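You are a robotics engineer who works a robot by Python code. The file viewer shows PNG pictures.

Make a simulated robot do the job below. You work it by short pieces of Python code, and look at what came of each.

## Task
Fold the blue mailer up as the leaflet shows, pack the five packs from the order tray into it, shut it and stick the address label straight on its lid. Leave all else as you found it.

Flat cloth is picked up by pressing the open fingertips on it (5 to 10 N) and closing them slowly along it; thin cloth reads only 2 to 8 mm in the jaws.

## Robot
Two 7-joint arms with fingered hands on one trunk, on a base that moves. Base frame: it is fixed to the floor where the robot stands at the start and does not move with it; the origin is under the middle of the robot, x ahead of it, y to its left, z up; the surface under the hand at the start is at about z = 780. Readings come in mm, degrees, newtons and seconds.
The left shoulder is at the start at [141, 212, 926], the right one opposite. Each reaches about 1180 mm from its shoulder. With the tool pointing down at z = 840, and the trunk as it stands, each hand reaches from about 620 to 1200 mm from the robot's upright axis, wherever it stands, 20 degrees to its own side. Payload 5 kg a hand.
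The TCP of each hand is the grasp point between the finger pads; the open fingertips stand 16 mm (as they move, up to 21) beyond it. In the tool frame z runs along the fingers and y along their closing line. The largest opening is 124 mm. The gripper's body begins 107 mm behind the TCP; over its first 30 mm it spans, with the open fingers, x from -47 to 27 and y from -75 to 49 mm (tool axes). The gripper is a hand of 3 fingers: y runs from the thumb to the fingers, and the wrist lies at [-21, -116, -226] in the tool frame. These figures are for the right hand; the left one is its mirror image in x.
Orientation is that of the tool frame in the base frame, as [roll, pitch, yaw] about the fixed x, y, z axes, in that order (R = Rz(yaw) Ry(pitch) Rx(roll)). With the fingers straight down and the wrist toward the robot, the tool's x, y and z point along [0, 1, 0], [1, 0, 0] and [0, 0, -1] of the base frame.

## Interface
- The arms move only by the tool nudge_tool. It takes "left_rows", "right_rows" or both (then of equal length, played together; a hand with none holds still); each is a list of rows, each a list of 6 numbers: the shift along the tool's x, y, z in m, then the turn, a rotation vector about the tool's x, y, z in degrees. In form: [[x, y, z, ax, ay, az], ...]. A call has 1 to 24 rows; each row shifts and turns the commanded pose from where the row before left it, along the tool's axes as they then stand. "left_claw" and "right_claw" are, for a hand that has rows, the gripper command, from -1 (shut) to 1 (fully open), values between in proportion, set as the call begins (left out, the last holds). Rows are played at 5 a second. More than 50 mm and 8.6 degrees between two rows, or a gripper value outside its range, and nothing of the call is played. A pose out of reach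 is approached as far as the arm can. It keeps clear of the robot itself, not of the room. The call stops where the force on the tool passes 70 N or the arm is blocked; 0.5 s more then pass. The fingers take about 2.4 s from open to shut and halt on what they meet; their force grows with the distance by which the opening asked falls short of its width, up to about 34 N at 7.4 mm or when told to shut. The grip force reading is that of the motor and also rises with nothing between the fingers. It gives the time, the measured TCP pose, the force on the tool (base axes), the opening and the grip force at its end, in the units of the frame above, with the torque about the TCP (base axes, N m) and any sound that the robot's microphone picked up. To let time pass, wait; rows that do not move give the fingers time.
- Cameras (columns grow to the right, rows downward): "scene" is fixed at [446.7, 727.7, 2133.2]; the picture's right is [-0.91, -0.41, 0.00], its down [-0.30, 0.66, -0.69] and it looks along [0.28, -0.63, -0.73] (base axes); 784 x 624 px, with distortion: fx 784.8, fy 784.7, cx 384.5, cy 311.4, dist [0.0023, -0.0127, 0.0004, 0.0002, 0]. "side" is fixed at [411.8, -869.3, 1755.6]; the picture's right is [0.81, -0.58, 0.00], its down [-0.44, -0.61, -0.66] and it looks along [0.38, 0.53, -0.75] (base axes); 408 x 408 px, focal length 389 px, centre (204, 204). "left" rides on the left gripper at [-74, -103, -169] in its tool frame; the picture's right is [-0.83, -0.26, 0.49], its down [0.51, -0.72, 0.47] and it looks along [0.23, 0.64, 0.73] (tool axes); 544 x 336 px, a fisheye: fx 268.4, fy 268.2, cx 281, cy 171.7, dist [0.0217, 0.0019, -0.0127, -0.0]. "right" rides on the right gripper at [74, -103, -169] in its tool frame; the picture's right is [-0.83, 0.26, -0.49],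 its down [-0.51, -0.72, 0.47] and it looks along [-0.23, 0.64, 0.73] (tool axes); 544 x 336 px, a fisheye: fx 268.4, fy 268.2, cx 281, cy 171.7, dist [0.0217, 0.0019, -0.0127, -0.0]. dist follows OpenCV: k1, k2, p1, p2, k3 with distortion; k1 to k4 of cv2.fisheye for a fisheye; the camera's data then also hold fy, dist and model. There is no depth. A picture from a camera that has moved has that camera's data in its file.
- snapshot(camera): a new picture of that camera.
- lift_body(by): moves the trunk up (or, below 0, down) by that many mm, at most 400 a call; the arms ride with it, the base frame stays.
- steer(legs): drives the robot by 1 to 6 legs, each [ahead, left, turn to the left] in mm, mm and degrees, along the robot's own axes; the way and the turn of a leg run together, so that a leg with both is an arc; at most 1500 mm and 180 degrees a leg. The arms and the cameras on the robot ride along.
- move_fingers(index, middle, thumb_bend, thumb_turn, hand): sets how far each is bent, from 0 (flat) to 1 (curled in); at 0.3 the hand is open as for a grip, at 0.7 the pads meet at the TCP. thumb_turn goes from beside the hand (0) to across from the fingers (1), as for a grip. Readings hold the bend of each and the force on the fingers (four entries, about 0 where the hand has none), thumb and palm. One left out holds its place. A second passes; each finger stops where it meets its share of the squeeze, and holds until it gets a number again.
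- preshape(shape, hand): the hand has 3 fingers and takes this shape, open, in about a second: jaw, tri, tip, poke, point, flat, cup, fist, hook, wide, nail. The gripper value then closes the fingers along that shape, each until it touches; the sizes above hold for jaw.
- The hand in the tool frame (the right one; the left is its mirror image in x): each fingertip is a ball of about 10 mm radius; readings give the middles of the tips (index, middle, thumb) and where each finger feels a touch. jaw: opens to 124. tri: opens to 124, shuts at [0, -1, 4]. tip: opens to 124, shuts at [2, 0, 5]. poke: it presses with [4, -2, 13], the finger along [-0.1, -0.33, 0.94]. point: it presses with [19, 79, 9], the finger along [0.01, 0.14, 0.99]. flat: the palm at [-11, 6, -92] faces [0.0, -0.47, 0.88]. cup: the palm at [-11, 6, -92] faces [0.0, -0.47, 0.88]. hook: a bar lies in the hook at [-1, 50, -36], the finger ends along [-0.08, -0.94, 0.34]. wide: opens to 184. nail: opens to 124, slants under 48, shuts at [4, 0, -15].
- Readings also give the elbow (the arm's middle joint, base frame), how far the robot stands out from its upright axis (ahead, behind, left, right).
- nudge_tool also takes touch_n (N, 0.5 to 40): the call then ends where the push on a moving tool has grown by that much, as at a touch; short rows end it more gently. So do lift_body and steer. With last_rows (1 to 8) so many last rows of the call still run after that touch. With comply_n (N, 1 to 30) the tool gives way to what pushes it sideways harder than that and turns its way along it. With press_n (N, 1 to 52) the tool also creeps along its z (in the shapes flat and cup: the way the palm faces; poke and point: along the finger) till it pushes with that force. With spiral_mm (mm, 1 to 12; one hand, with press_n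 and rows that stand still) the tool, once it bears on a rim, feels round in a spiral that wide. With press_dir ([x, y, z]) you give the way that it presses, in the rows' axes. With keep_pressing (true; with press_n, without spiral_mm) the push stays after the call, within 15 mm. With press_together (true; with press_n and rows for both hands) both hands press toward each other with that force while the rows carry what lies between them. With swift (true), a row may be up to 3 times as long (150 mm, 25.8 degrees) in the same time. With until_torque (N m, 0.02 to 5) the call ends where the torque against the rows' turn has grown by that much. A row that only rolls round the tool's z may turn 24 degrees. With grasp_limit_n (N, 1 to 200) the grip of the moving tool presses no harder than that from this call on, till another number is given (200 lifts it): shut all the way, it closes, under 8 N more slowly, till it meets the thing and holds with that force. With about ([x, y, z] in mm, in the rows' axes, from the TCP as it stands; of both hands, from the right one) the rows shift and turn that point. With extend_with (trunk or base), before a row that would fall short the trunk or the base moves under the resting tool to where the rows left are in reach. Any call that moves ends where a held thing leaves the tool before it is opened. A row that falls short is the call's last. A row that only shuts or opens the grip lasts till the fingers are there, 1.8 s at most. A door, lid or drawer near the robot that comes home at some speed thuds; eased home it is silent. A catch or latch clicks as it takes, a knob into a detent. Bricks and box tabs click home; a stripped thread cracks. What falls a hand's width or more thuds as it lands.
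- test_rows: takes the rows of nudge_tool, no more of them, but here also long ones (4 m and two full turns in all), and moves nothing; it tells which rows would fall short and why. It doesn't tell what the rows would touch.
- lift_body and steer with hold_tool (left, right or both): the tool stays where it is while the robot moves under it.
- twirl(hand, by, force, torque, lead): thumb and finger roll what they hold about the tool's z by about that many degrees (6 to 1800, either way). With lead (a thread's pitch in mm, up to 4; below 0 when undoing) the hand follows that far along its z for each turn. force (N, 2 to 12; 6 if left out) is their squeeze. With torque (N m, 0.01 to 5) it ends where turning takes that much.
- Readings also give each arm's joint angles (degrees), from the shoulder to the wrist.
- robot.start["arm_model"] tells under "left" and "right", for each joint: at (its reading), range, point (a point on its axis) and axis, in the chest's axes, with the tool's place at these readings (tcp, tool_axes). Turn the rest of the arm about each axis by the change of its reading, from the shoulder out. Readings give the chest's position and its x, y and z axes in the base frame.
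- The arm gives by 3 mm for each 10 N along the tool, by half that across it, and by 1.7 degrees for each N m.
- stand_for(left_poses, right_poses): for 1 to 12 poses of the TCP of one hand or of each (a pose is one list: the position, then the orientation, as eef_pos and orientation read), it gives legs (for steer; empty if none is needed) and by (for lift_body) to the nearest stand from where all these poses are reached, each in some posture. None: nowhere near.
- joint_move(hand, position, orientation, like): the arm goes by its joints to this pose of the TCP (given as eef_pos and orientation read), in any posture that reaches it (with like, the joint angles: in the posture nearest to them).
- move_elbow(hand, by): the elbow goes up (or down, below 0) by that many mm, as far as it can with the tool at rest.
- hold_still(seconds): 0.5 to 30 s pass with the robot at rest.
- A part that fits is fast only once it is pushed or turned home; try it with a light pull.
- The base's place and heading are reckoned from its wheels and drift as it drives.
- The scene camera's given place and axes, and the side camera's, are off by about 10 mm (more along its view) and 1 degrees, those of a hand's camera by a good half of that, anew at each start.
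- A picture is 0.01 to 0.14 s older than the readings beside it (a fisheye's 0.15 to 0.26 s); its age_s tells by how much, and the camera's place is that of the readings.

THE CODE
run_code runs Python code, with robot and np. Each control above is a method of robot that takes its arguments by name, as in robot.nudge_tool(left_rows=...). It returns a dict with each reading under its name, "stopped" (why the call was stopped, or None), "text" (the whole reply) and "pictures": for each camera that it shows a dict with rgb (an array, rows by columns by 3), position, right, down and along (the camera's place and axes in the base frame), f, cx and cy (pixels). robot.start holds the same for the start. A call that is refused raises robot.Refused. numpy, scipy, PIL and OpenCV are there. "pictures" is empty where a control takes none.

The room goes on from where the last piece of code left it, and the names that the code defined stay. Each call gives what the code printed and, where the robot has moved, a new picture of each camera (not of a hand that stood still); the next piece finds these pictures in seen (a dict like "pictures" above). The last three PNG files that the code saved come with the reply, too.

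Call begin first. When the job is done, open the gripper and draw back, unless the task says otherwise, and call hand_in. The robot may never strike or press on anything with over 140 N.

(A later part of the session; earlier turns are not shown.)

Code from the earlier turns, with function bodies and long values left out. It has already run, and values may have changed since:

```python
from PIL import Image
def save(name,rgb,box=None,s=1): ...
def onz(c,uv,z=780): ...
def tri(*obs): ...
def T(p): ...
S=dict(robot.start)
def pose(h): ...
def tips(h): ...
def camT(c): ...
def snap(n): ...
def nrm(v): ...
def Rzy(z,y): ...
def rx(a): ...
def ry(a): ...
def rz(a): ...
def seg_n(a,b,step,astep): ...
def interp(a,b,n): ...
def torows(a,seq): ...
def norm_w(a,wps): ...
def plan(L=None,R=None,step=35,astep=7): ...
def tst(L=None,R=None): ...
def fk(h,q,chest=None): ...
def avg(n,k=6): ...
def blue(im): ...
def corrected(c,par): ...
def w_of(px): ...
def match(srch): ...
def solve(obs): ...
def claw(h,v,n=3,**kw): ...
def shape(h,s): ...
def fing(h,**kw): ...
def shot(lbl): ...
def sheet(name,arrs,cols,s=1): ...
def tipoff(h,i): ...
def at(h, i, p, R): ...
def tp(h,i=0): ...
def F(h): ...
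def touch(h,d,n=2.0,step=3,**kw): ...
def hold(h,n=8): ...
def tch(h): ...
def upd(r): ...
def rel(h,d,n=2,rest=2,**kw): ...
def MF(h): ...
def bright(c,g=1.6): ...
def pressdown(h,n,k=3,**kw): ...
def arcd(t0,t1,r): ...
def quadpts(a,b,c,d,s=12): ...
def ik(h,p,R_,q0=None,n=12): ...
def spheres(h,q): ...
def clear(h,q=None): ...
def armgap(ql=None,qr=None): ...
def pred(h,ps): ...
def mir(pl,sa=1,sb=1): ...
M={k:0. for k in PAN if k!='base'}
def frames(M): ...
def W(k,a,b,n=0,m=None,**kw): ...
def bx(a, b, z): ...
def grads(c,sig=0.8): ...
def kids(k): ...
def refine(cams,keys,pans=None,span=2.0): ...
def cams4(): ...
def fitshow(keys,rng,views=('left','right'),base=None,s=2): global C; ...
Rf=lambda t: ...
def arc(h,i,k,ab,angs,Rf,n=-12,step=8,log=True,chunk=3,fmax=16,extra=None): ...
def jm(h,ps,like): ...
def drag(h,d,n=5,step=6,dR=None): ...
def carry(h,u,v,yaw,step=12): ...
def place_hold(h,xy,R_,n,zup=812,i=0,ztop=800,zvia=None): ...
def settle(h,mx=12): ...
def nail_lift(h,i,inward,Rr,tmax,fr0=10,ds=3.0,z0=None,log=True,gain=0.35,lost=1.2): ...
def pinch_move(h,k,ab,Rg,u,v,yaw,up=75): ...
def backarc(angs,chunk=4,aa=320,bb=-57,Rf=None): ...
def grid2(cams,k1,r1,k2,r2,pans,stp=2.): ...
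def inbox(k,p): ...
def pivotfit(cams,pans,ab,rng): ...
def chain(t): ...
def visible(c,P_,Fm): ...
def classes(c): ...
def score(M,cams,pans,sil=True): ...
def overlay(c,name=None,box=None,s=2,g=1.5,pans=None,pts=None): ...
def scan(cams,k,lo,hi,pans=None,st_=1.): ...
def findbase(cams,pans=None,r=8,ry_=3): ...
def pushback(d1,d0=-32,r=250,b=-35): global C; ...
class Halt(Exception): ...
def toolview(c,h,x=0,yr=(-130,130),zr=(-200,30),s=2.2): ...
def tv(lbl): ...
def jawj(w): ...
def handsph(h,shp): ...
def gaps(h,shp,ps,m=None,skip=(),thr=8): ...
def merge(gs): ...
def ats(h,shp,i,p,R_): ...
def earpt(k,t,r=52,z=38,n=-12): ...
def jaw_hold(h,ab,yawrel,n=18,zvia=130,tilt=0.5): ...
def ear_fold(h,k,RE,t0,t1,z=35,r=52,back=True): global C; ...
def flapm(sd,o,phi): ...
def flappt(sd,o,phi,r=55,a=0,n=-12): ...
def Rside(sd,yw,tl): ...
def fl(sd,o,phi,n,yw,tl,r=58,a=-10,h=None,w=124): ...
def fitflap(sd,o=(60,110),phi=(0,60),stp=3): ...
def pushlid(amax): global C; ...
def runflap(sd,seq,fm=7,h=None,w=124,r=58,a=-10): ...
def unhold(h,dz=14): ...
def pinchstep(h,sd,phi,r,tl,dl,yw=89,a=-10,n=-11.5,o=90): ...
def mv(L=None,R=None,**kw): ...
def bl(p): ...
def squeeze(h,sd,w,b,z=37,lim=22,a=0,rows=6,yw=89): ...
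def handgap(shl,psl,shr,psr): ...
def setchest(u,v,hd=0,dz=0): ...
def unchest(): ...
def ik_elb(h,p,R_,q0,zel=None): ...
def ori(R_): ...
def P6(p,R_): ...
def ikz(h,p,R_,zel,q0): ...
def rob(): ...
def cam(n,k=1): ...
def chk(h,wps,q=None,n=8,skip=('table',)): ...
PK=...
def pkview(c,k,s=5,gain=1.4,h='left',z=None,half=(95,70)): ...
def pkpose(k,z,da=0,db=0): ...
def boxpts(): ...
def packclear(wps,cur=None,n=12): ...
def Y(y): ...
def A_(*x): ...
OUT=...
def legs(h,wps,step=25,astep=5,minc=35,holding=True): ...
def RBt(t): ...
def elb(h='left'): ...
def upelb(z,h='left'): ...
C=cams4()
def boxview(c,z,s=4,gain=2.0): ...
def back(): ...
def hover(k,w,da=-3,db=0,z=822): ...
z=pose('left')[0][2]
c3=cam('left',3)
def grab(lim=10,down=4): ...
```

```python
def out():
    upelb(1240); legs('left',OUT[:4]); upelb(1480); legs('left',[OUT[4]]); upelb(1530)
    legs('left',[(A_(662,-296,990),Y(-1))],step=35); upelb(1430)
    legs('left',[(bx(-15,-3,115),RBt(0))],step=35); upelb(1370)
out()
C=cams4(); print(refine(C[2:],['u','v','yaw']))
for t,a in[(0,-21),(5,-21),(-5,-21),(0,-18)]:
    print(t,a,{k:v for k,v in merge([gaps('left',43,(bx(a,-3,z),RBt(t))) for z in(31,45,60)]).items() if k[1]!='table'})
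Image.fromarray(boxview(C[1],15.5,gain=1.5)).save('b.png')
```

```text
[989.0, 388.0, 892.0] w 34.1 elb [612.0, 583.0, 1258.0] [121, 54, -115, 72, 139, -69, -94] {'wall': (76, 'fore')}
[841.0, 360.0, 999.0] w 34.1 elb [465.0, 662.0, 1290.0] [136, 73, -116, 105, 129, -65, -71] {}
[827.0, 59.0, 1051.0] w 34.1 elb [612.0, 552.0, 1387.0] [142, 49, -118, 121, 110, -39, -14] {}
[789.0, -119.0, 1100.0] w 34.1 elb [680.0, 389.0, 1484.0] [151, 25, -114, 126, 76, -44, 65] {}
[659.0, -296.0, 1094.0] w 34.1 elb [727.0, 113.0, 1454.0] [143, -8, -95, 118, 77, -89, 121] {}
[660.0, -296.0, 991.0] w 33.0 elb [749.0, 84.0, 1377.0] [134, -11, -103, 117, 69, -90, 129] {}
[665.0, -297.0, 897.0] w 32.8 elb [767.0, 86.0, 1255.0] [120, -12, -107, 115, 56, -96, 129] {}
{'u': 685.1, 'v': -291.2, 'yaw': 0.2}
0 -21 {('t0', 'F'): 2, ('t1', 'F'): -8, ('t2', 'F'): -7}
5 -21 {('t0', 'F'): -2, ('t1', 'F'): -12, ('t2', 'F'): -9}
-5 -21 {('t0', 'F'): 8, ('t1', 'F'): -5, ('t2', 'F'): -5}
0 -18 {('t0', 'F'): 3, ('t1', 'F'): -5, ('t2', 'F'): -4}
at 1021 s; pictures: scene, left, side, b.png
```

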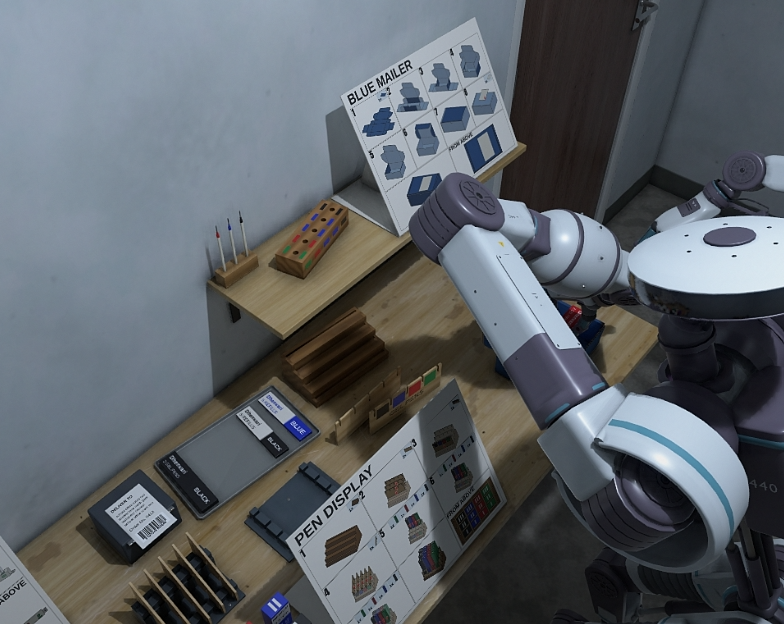

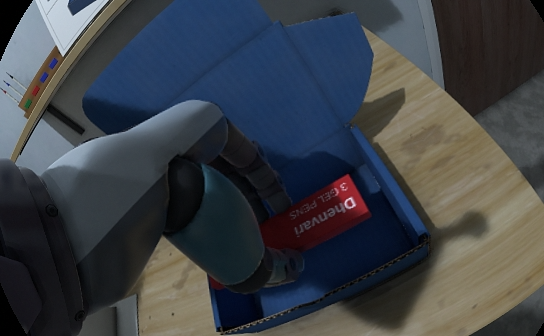

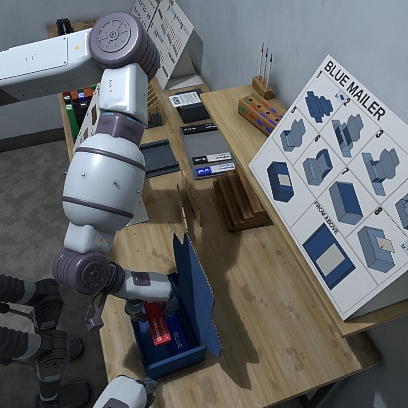

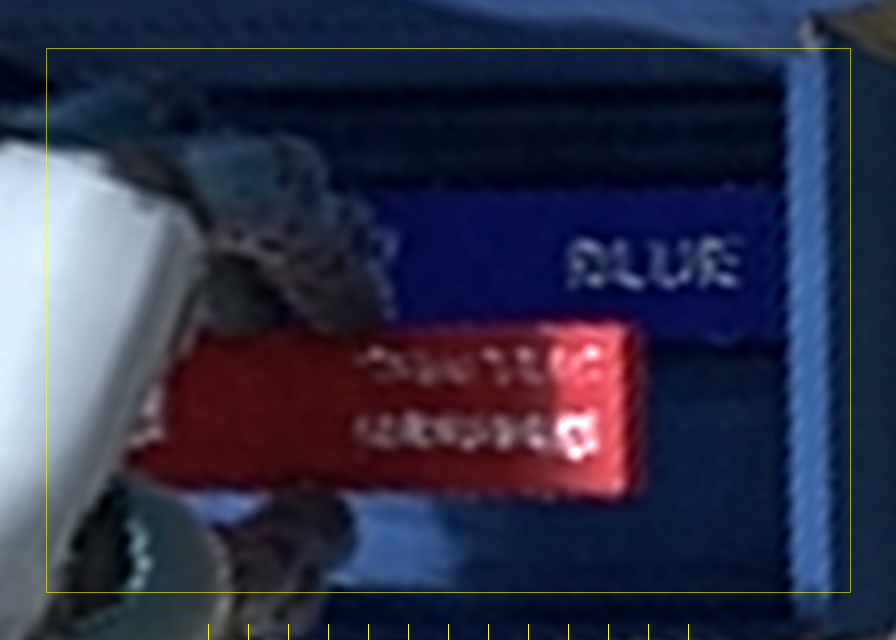

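```python
RIG=['base','F','oL','oR','sL','sR','iL','iR']
M0=dict(M)
for i,n in enumerate(['scene','side','left','right']):
    M.update(M0); M.update(u=680,v=-293); print(n,refine([C[i]],['u','v','yaw'],pans=RIG,span=3))
M.update(M0); M.update(u=680,v=-293); print(refine(C[1:],['u','v','yaw'],pans=RIG,span=3), refine(C[1:],['Bk','lid','tuck','wL','wR']))
overlay(C[2],'a.png',g=2); overlay(C[3],'b.png',box=(120,0,420,220),s=4,g=2);
```

```text
scene {'u': 676.2, 'v': -295.5, 'yaw': 1.6}
side {'u': 677.0, 'v': -297.4, 'yaw': 0.2}
left {'u': 683.5, 'v': -290.8, 'yaw': 0.4}
right {'u': 686.1, 'v': -291.4, 'yaw': 0.4}
{'u': 683.3, 'v': -291.6, 'yaw': -0.1} {'Bk': 85.0, 'lid': -0.1, 'tuck': 2.6, 'wL': 4.0, 'wR': -1.4}
at 1021 s; pictures: a.png, b.png
```

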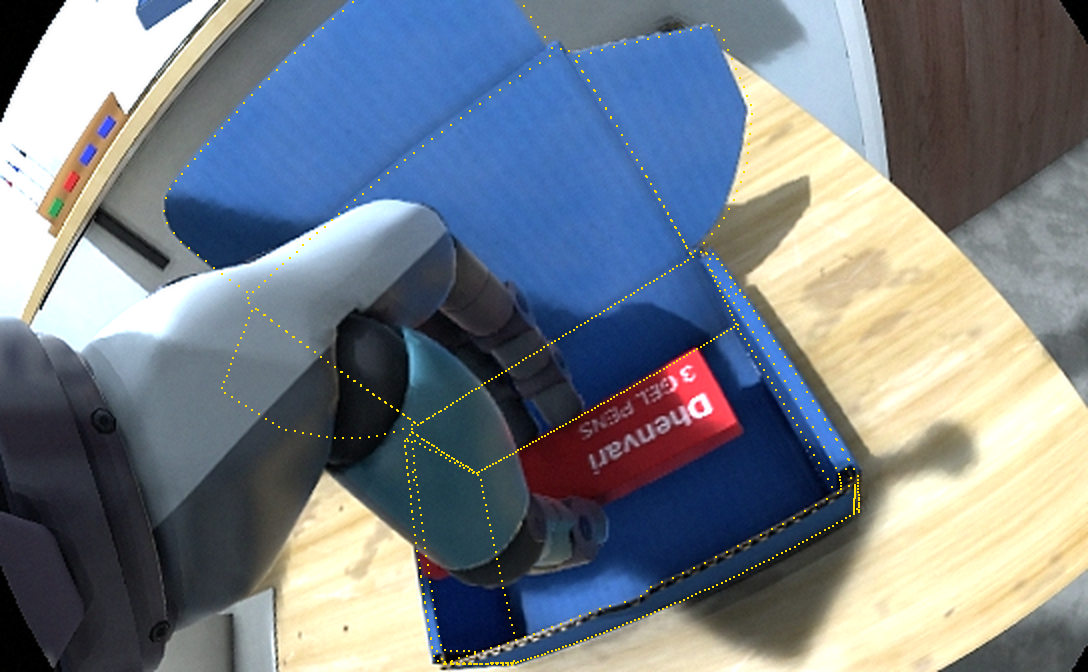

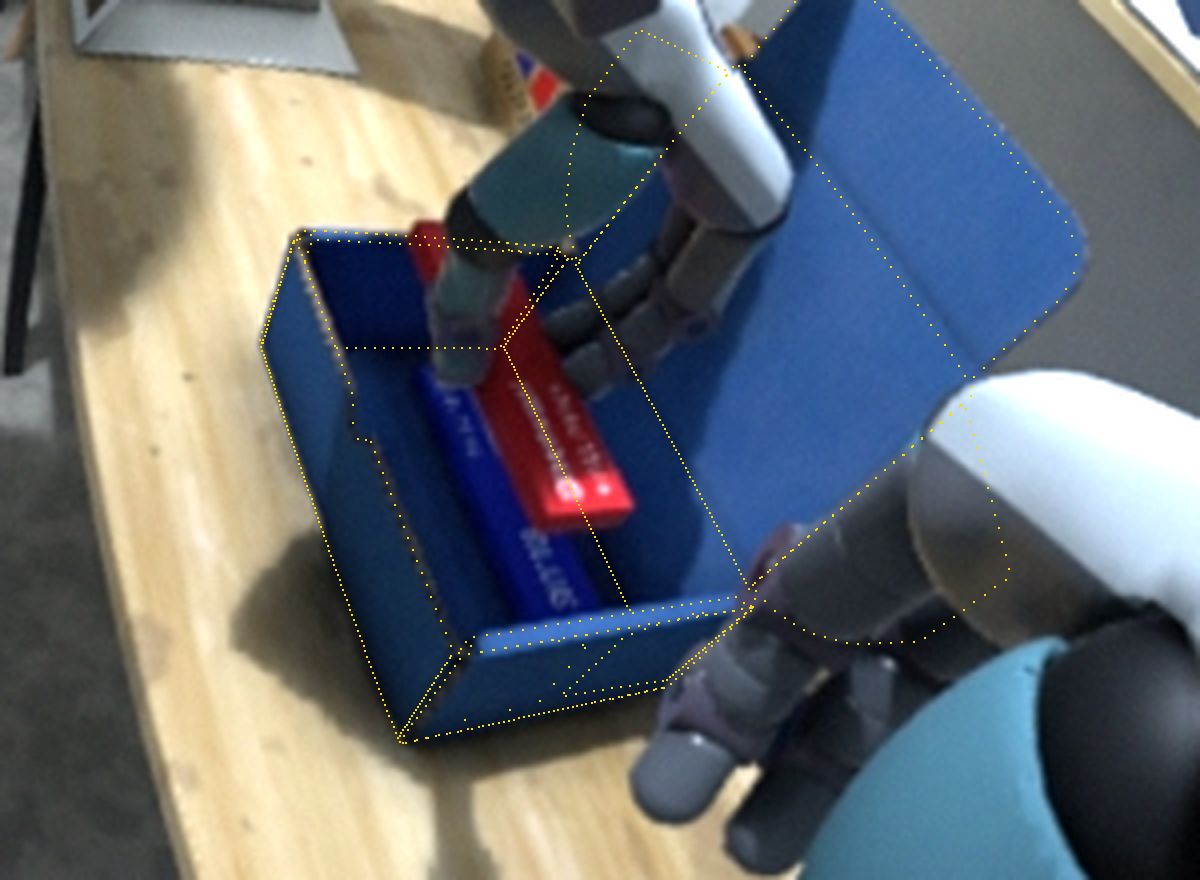

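```python
M.update(u=684,v=-291,yaw=0.3)
nm,P_,r=handsph('left',39)
for n_,p_,r_ in zip(nm,P_,r):
    if n_[0] in 't': print(n_,p_.round(1),r_)
for t,a in[(-8,-19),(-12,-21),(-15,-22)]:
    print(t,a,{k:v for k,v in merge([gaps('left',39,(bx(a,-3,z),RBt(t))) for z in(36,45,60,75)]).items() if k[1]!='table'})
chk('left',[(bx(-21,-3,36),RBt(-12))]);
Image.fromarray(boxview(C[3],15.5,gain=2)).save('b.png')
```

```text
t0 [  -8.  -38. -120.] 20.0
t0 [  -7.5  -40.3 -105. ] 19.0
t0 [ -7.  -42.6 -90. ] 18.0
t0 [ -6.5 -44.9 -75. ] 17.0
t0 [ -6.  -47.1 -60. ] 16.0
t1 [ -6.  -47.1 -60. ] 14.0
t1 [ -4.7 -46.  -46. ] 13.166666666666666
t1 [ -3.3 -44.8 -32. ] 12.333333333333334
t1 [ -2.  -43.6 -18. ] 11.5
t2 [ -2.  -43.6 -18. ] 11.5
t2 [ -1.  -37.3  -7. ] 11.25
t2 [ -0. -31.   4.] 11.0
-8 -19 {('t1', 'F'): -1, ('t2', 'F'): -1}
-12 -21 {('t1', 'F'): -1, ('t2', 'F'): -1}
-15 -22 {('t1', 'F'): 0, ('t2', 'F'): 0}
[663.0, -294.0, 816.0] q [127, -15, -119, 109, 67, -73, 131] elb [759.0, 64.0, 1297.0] e0 {}
at 1021 s; pictures: b.png
```

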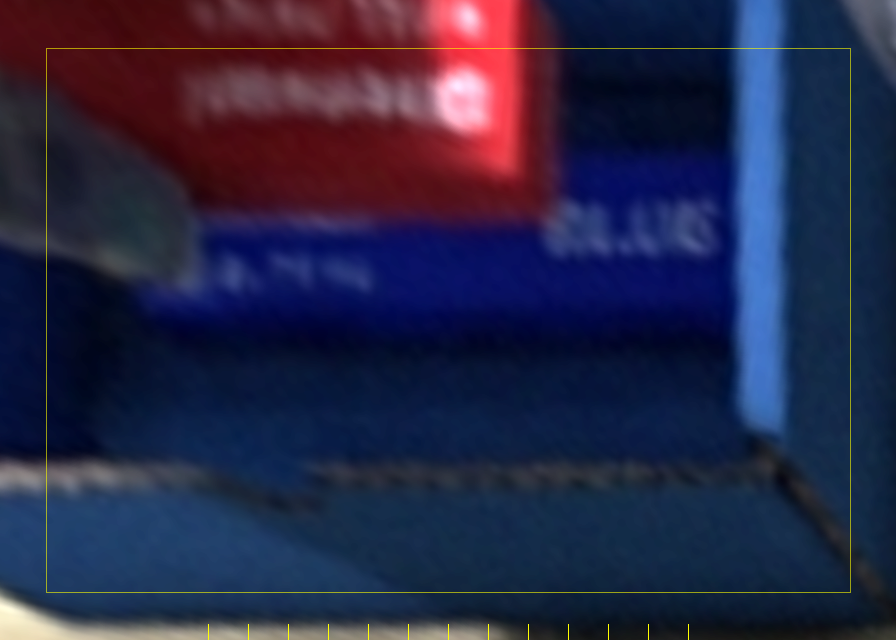

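```python
def put(a,t,z0,w,b=-3,dz=14):
    legs('left',[(bx(a*0.6,b,85),RBt(t*0.6))],step=18,minc=45); upelb(1340)
    legs('left',[(bx(a,b,z0),RBt(t))],step=16,minc=45); upelb(1290)
    r=touch('left',[0,0,-dz],2,step=4); print(bl(pose('left')[0]),F('left'),elb().round(),clear('left'),tch('left'))
    claw('left',w/62-1,3,grasp_limit_n=200); print(S['left_width'],F('left'),tch('left'))
    upelb(1290)
    legs('left',[(bx(a*0.5,b,z0+30),RBt(t)),(bx(-10,b,125),RBt(0))],step=25,astep=7,minc=30,holding=False)
    global C
    C=cams4(); print(refine(C[2:],['u','v','yaw'],pans=RIG)); save('a.png',bright(C[2],2),None,2)
put(-19,-10,44,39.5)
```

```text
[672.0, -294.0, 864.0] w 32.8 elb [762.0, 79.0, 1294.0] [125, -12, -113, 112, 63, -83, 130] {}
[665.0, -294.0, 824.0] w 32.8 elb [773.0, 99.0, 1233.0] [118, -10, -113, 110, 60, -84, 127] {}
  >> ["stopped in row 4 (left hand): the force on the tool changed by as much as was asked; the commanded pose now lies on the row's line, as far along as the tool got"]
[-20.8  -5.   35.1] [ 0.1 -0.4  0.9] [ 773.   94. 1232.] {} [[678.0, -304.5, 806.2], [678.3, -280.6, 806.8], [642.0, -296.4, 814.1]]
37.6 [-0.3  0.1  1.9] [[688.3, -307.6, 793.3], None, None]
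[675.0, -292.0, 855.0] w 39.4 elb [771.0, 93.0, 1280.0] [124, -11, -112, 110, 65, -81, 127] {}
[673.0, -294.0, 905.0] w 39.4 elb [772.0, 97.0, 1245.0] [119, -10, -105, 115, 56, -98, 127] {}
{'u': 683.1, 'v': -291.3, 'yaw': 0.4}
at 1031 s; pictures: scene, left, side, a.png
```

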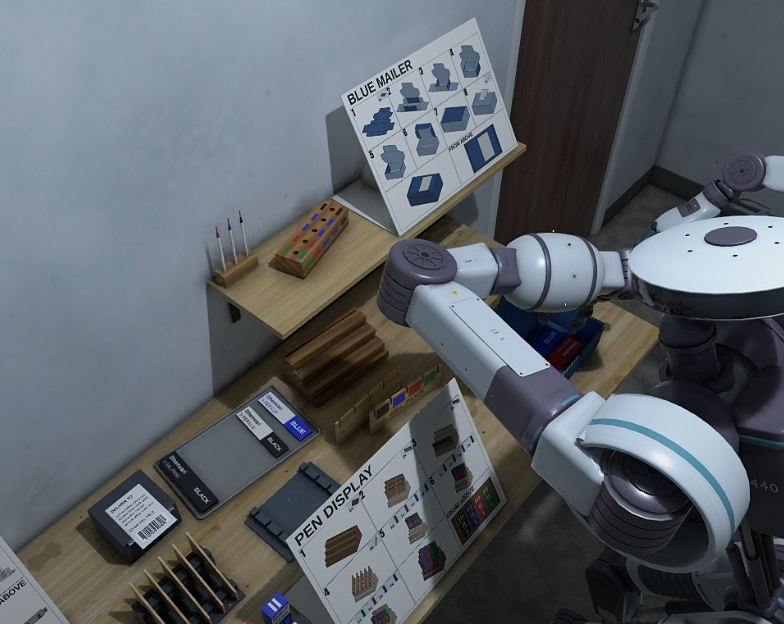

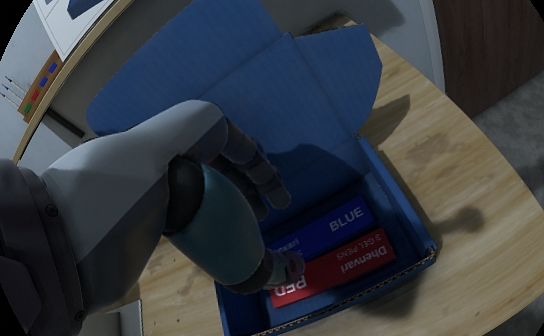

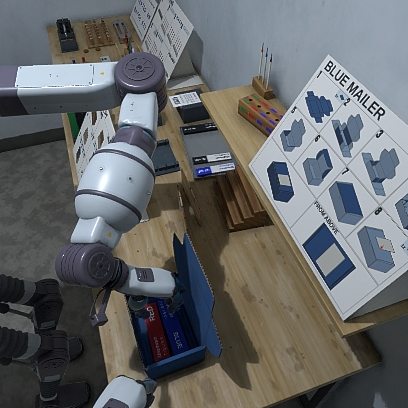

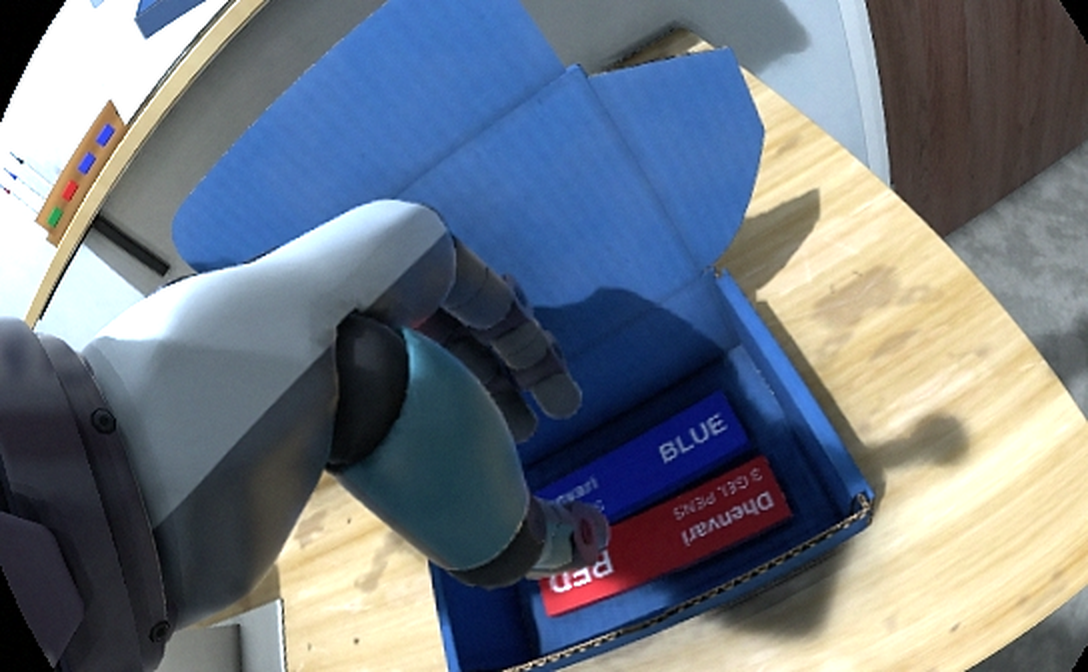

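```python
Image.fromarray(boxview(C[2],15.5)).save('b.png')
back()
PK['kp']['v']+=3; PK['kp']['u']+=1
c3=hover('kp',44,db=0,z=826)
```

```text
[662.0, -296.0, 1095.0] w 39.4 elb [750.0, 124.0, 1396.0] [137, -7, -90, 118, 74, -96, 119] {}
[790.0, -121.0, 1098.0] w 39.4 elb [721.0, 422.0, 1359.0] [134, 30, -95, 126, 73, -62, 59] {}
[826.0, 63.0, 1052.0] w 39.4 elb [618.0, 572.0, 1279.0] [125, 53, -94, 122, 100, -53, -9] {}
[837.0, 359.0, 998.0] w 39.4 elb [460.0, 664.0, 1278.0] [132, 74, -111, 105, 127, -66, -70] {}
[991.0, 389.0, 892.0] w 39.4 elb [612.0, 582.0, 1254.0] [119, 54, -113, 71, 138, -69, -94] {'wall': (73, 'fore')}
[ 656.  534. 1200.] {'penleaf': (85, 'fore'), 'wall': (24, 'fore')} 43.1
at 1048 s; pictures: scene, left, side, b.png, a.png
```

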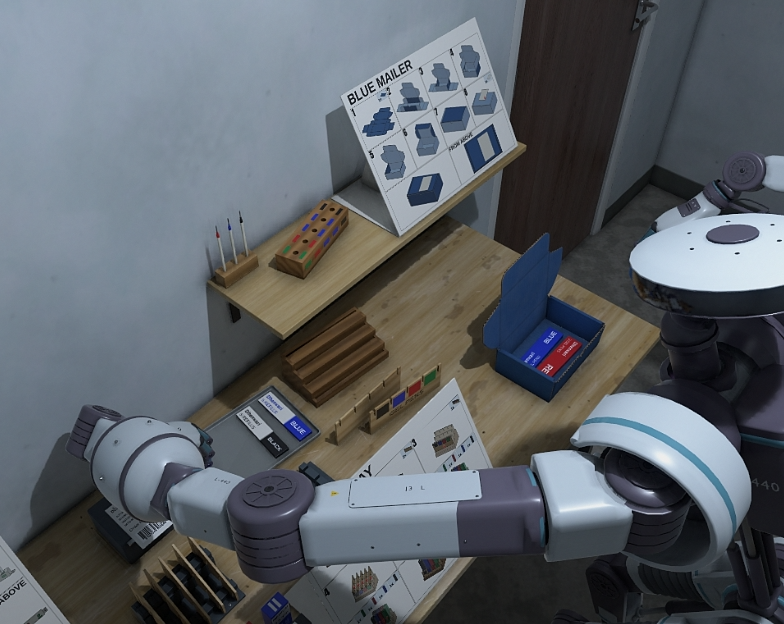

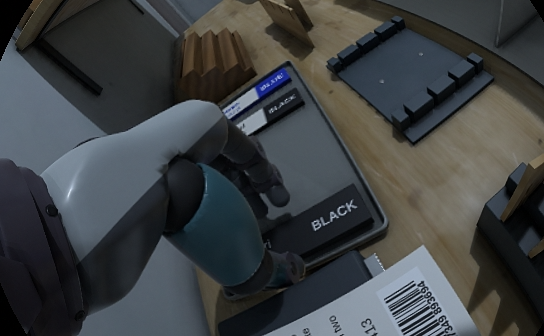

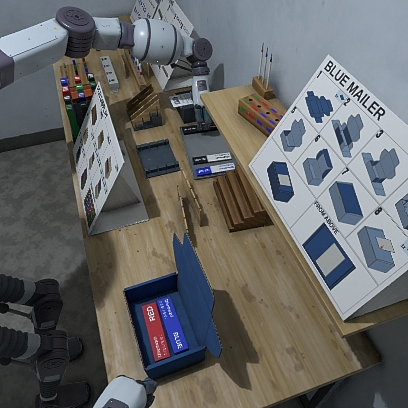

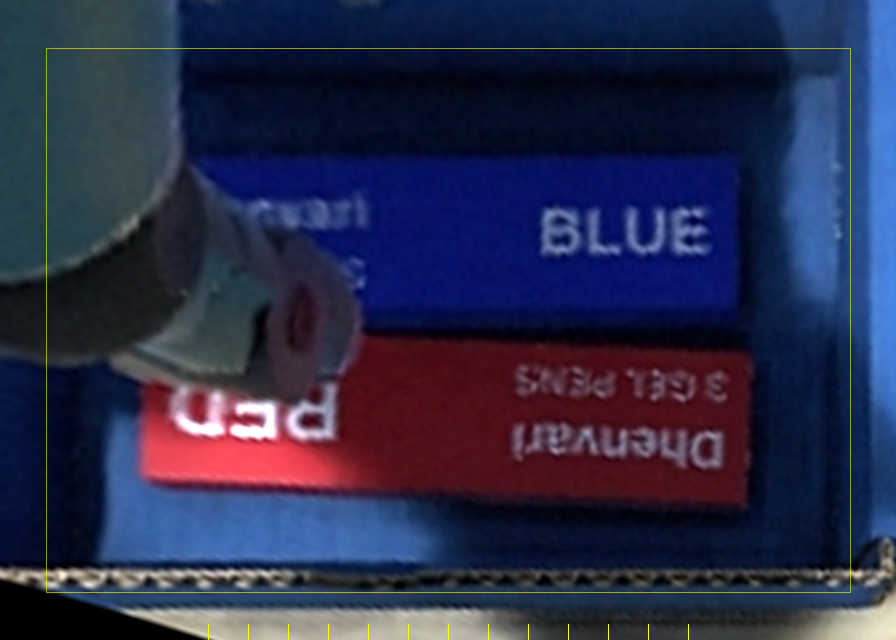

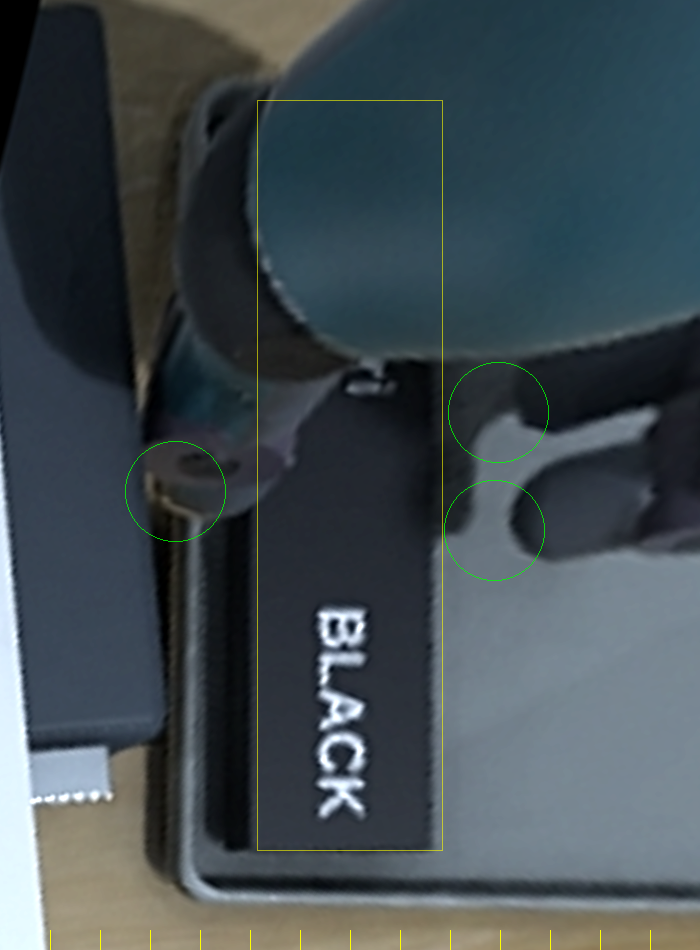

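```python
cs=cam('scene',3); ce=cam('side',3)
save('a.png',bright(c3,1.6),(200,200,544,336),4)
save('b.png',bright(C[0],1.4),(70,450,200,580),8)
save('c.png',bright(C[1],1.4),(160,80,230,135),14)
print(c3['position'])
```

```text
[975.1 568.  996.5]
at 1048 s; pictures: a.png, b.png, c.png
```

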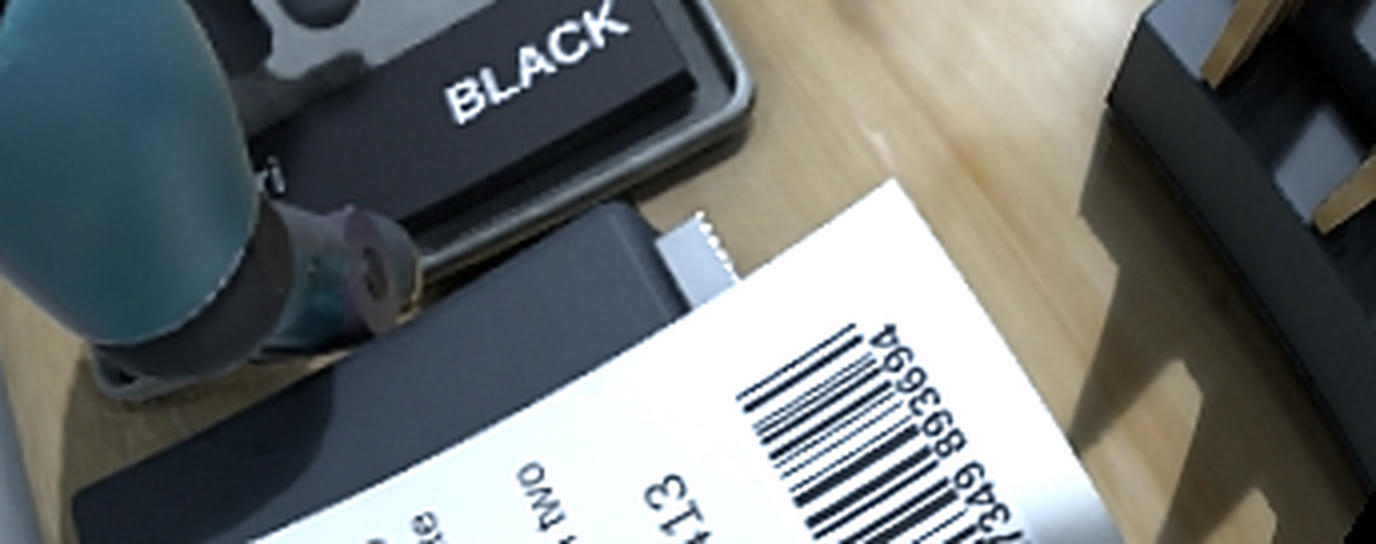

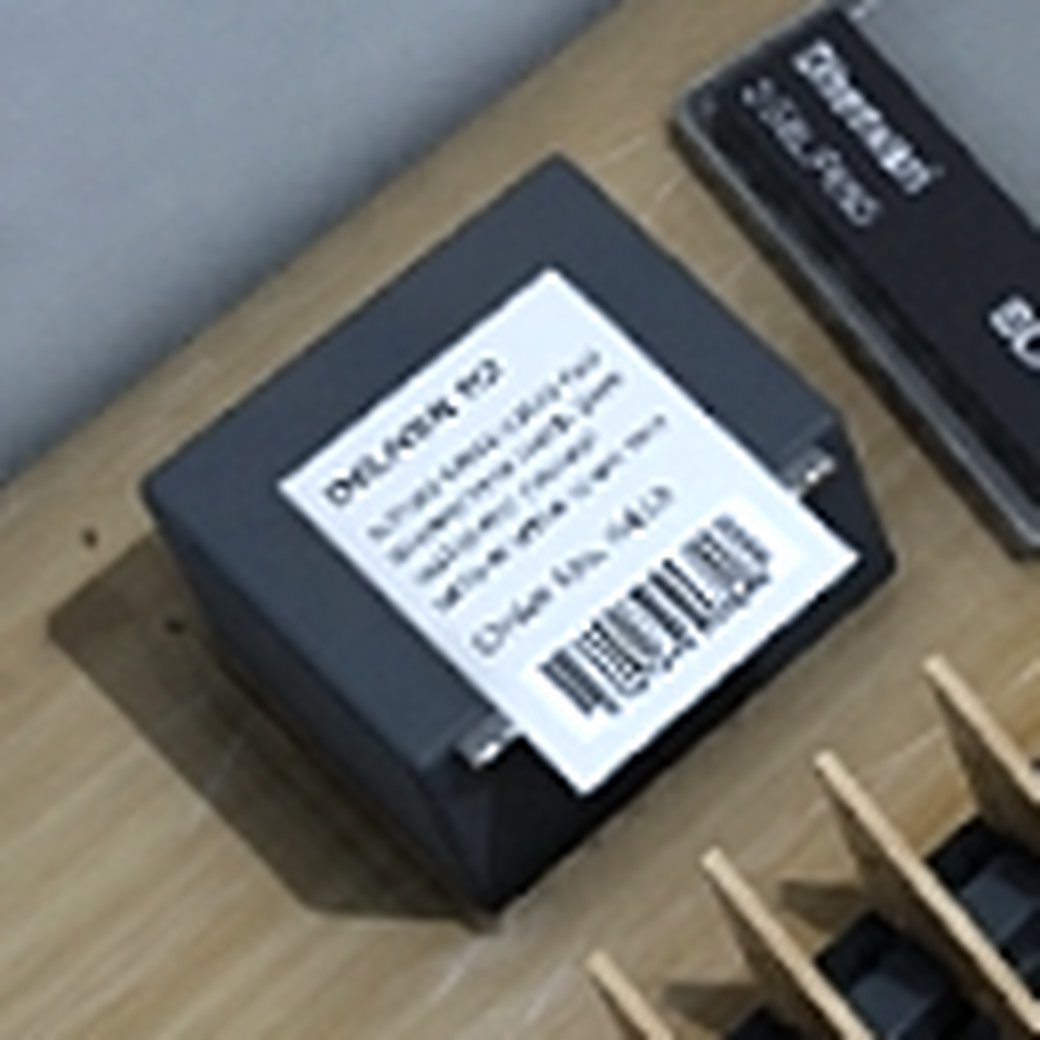

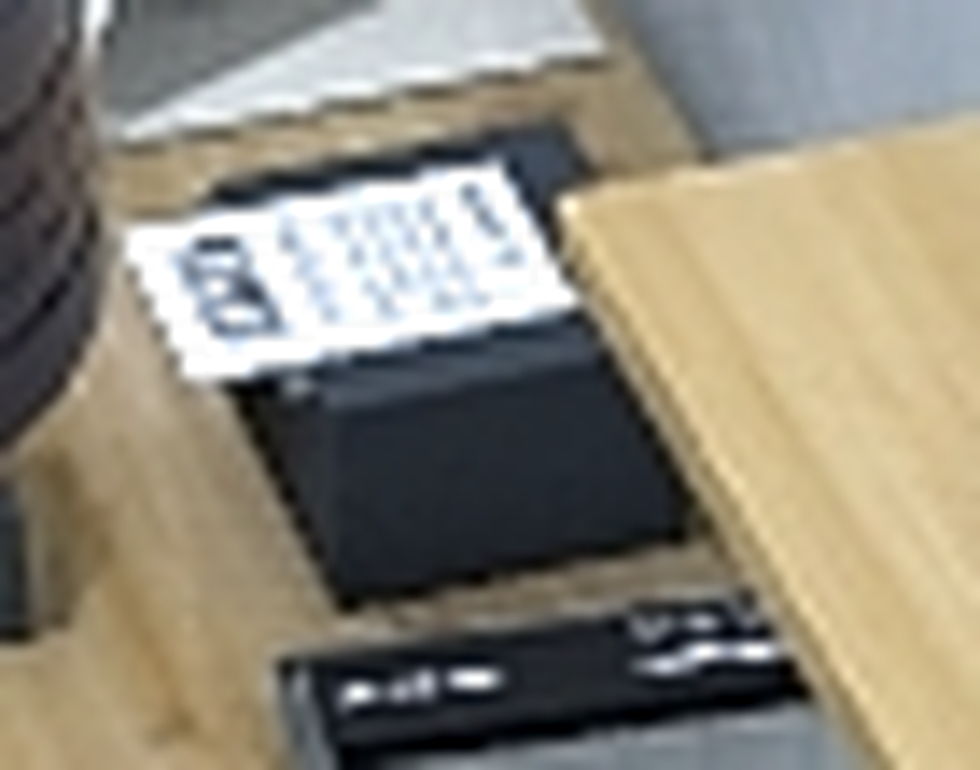

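```python
sc=lambda x,y:(C[0],(70+x/8-0.5,450+y/8-0.5)); sd=lambda x,y:(C[1],(160+x/14-0.5,80+y/14-0.5)); hc=lambda x,y:(c3,(200+x/4-0.5,200+y/4-0.5))
for n,o in[('label near-right',[sc(858,552),sd(195,380),hc(895,179)]),('label near-right',[sc(858,552),sd(195,380)]),('label near-left',[sc(582,796),sd(122,233)]),('label far-left',[sc(277,484),sd(500,160)]),('label far-right',[sc(550,267),sd(585,305)]),
           ('printer top near-right',[sc(835,410),sd(325,410),hc(620,198)]),('printer top far-right',[sc(557,153),hc(72,497)]),('printer foot',[sc(897,570),sd(340,608)])]:
    p,e=tri(*o); print(n,p.round(1),e)
print(onz(c3,hc(895,179)[1],862),onz(c3,hc(620,198)[1],860),onz(c3,hc(72,497)[1],860))
```

```text
label near-right [959.2 530.2 851.3] [5.4, 1.2, 6.0]
label near-right [959.3 525.4 853.7] [0.7, 0.7]
label near-left [960.6 602.7 852.4] [0.3, 0.3]
label far-left [1075.1  599.9  853.2] [0.3, 0.3]
label far-right [1074.1  523.9  852.3] [0.1, 0.1]
printer top near-right [992.1 508.8 847.6] [5.5, 1.2, 5.1]
printer top far-right [1134.5  492.2  801.6] [2.2, 2.2]
printer foot [991.8 505.5 780.4] [0.3, 0.3]
[958.9 538.4 862. ] [989.  518.5 860. ] [1088.1  515.9  860. ]
at 1048 s; pictures: none, as the robot has not moved
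```

```python
PK['kp']['v']+=1.5
tl=S['left_fingertips'][2]; print(tl)
db=25.5+tl[1]
mv(L=[pkpose('kp',817,0,db)],step=6,quiet=True)
r=touch('left',[0,0,-13],1.5,step=2); print(pose('left')[0].round(1),tips('left').round(1),tch('left'))
z=pose('left')[0][2]
r=mv(L=[pkpose('kp',z,0,db-8),pkpose('kp',z-1,0,db-25)],step=3,touch_n=6,quiet=True); print(pose('left')[0].round(1),F('left'),tch('left'),elb().round())
c3=cam('left',3); sheet('a.png',[pkview(c3,'kp')],1)
```

```text
[-0.3, -32.8, 4.4]
  >> ["stopped in row 7 (left hand): the force on the tool changed by as much as was asked; the commanded pose now lies on the row's line, as far along as the tool got"]
[1042.   445.7  807.3] [[1030.5  415.8  802.2]
 [1053.9  412.3  802.6]
 [1046.4  478.1  803.8]] [None, None, [1047.9, 482.3, 792.3]]
[1039.2  421.9  805.6] [-0.2  0.6  1.7] [None, None, [1043.4, 448.8, 794.4]] [ 658.  533. 1187.]
at 1053 s; pictures: scene, left, side, a.png
```

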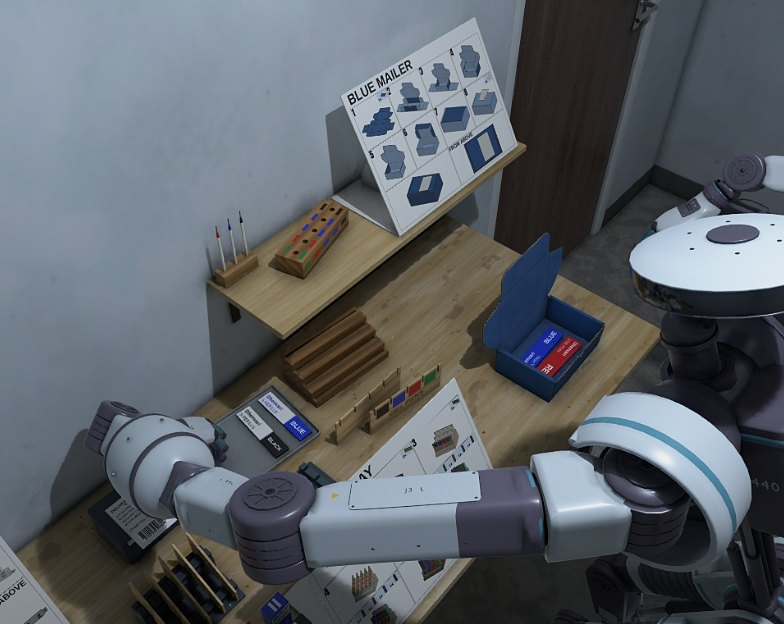

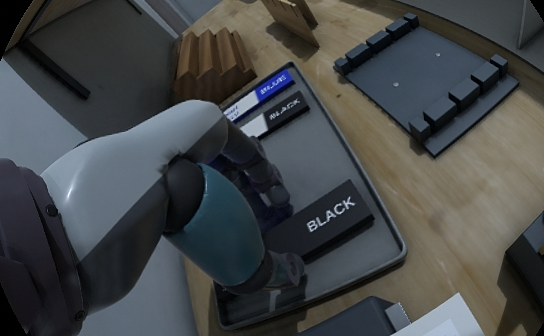

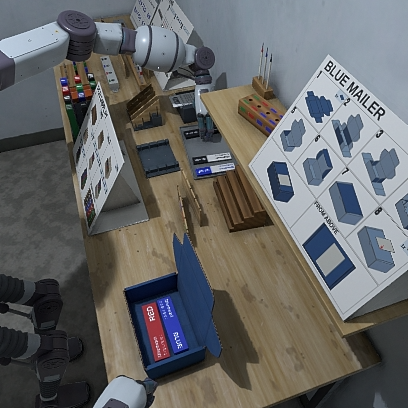

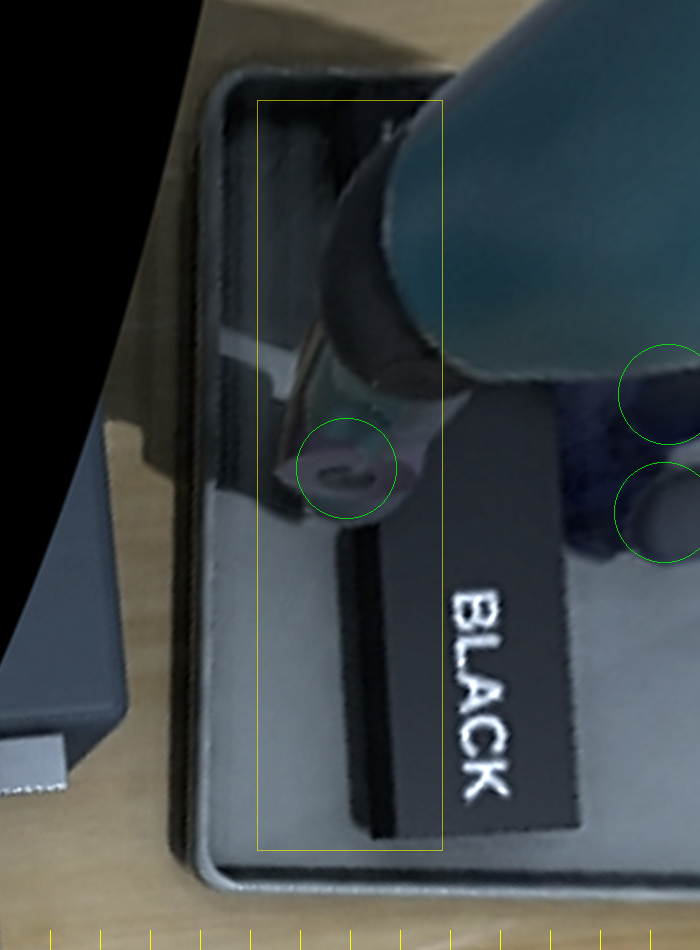

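```python
def pkshift(k,da,db,dyaw=0):
    P=PK[k]; d=rz(P['yaw'])@[da,db,0]; P['u']+=d[0]; P['v']+=d[1]; P['yaw']+=dyaw
pkshift('kp',3.3,-23.5,3.2)
mv(L=[pose('left')[0]+[0,2,5],pkpose('kp',810,-3,0)],left_claw=46/62-1,step=5,quiet=True)
mv(L=[pkpose('kp',802.5,-3,0)],step=3,quiet=True); print(F('left'),tch('left'))
grab()
```

```text
[-0.1  0.2  0.6] None
  >> ["stopped in row 4 (left hand): the force on the tool changed by as much as was asked; the commanded pose now lies on the row's line, as far along as the tool got"]
[1038.5  431.6  800.4] [-0.4 -0.7  0.7] None
w 33.7 [0.  0.  0.9] [[1028.1, 413.7, 794.9], [1053.0, 413.4, 795.6], [1039.3, 451.5, 796.3]] [5.8, 3.1, 0.1, 0.1, 8.4, 0.1]
w 33.3 [5.3, 3.2, 0.0, 0.1, 8.4, 0.1] [ 647.  544. 1191.] {'penleaf': (82, 'fore'), 'wall': (31, 'fore')}
at 1059 s; pictures: scene, left, side
```

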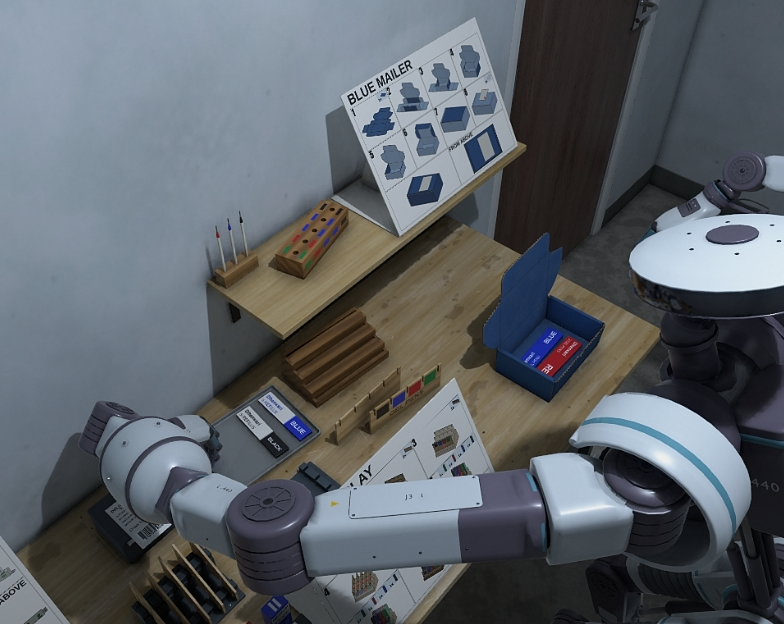

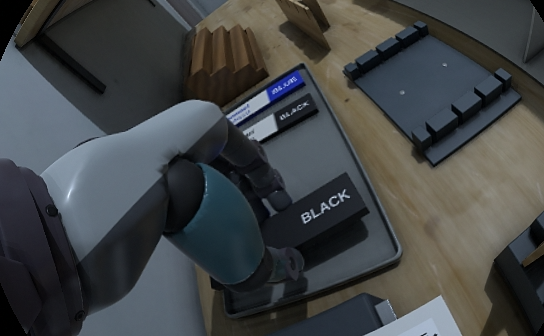

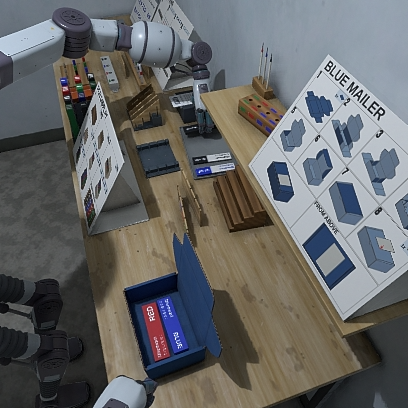

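```python
out()
C=cams4(); print(refine(C[2:],['u','v','yaw'],pans=RIG,span=3))
put(17,14,50,42)
Image.fromarray(boxview(C[2],28)).save('b.png')
```

```text
[990.0, 389.0, 890.0] w 33.3 elb [610.0, 582.0, 1259.0] [124, 54, -117, 73, 140, -69, -94] {'wall': (74, 'fore')}
[839.0, 361.0, 999.0] w 33.3 elb [461.0, 664.0, 1289.0] [138, 74, -118, 105, 129, -65, -71] {}
[826.0, 60.0, 1050.0] w 32.4 elb [610.0, 552.0, 1391.0] [145, 48, -120, 121, 111, -37, -15] {}
[791.0, -119.0, 1099.0] w 32.9 elb [682.0, 391.0, 1482.0] [151, 25, -114, 125, 77, -45, 65] {}
[660.0, -297.0, 1094.0] w 32.9 elb [727.0, 116.0, 1452.0] [143, -8, -95, 117, 77, -89, 121] {}
[662.0, -295.0, 990.0] w 32.9 elb [750.0, 90.0, 1378.0] [136, -11, -102, 117, 69, -90, 129] {}
[668.0, -296.0, 896.0] w 32.9 elb [771.0, 87.0, 1254.0] [120, -11, -107, 115, 56, -96, 129] {}
{'u': 677.9, 'v': -294.8, 'yaw': 0.6}
[690.0, -298.0, 869.0] w 33.0 elb [748.0, 37.0, 1309.0] [127, -18, -117, 113, 54, -91, 139] {}
[693.0, -298.0, 830.0] w 33.0 elb [752.0, 35.0, 1237.0] [119, -18, -120, 111, 44, -99, 138] {}
  >> ["stopped in row 4 (left hand): the force on the tool changed by as much as was asked; the commanded pose now lies on the row's line, as far along as the tool got"]
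[14.6 -4.  39.3] [ 0.6 -0.2 -0.1] [ 752.   30. 1235.] {} [[710.9, -306.9, 818.1], [710.2, -282.8, 818.7], [673.4, -297.9, 808.9]]
43.1 [0.2 0.1 2.2] [None, None, [661.0, -302.6, 795.3]]
[686.0, -298.0, 860.0] w 40.0 elb [750.0, 29.0, 1270.0] [124, -19, -118, 113, 48, -99, 140] {}
[665.0, -297.0, 904.0] w 40.0 elb [772.0, 100.0, 1210.0] [114, -10, -103, 115, 52, -102, 125] {}
{'u': 679.1, 'v': -292.1, 'yaw': 0.4}
at 1089 s; pictures: scene, left, side, a.png, b.png
```

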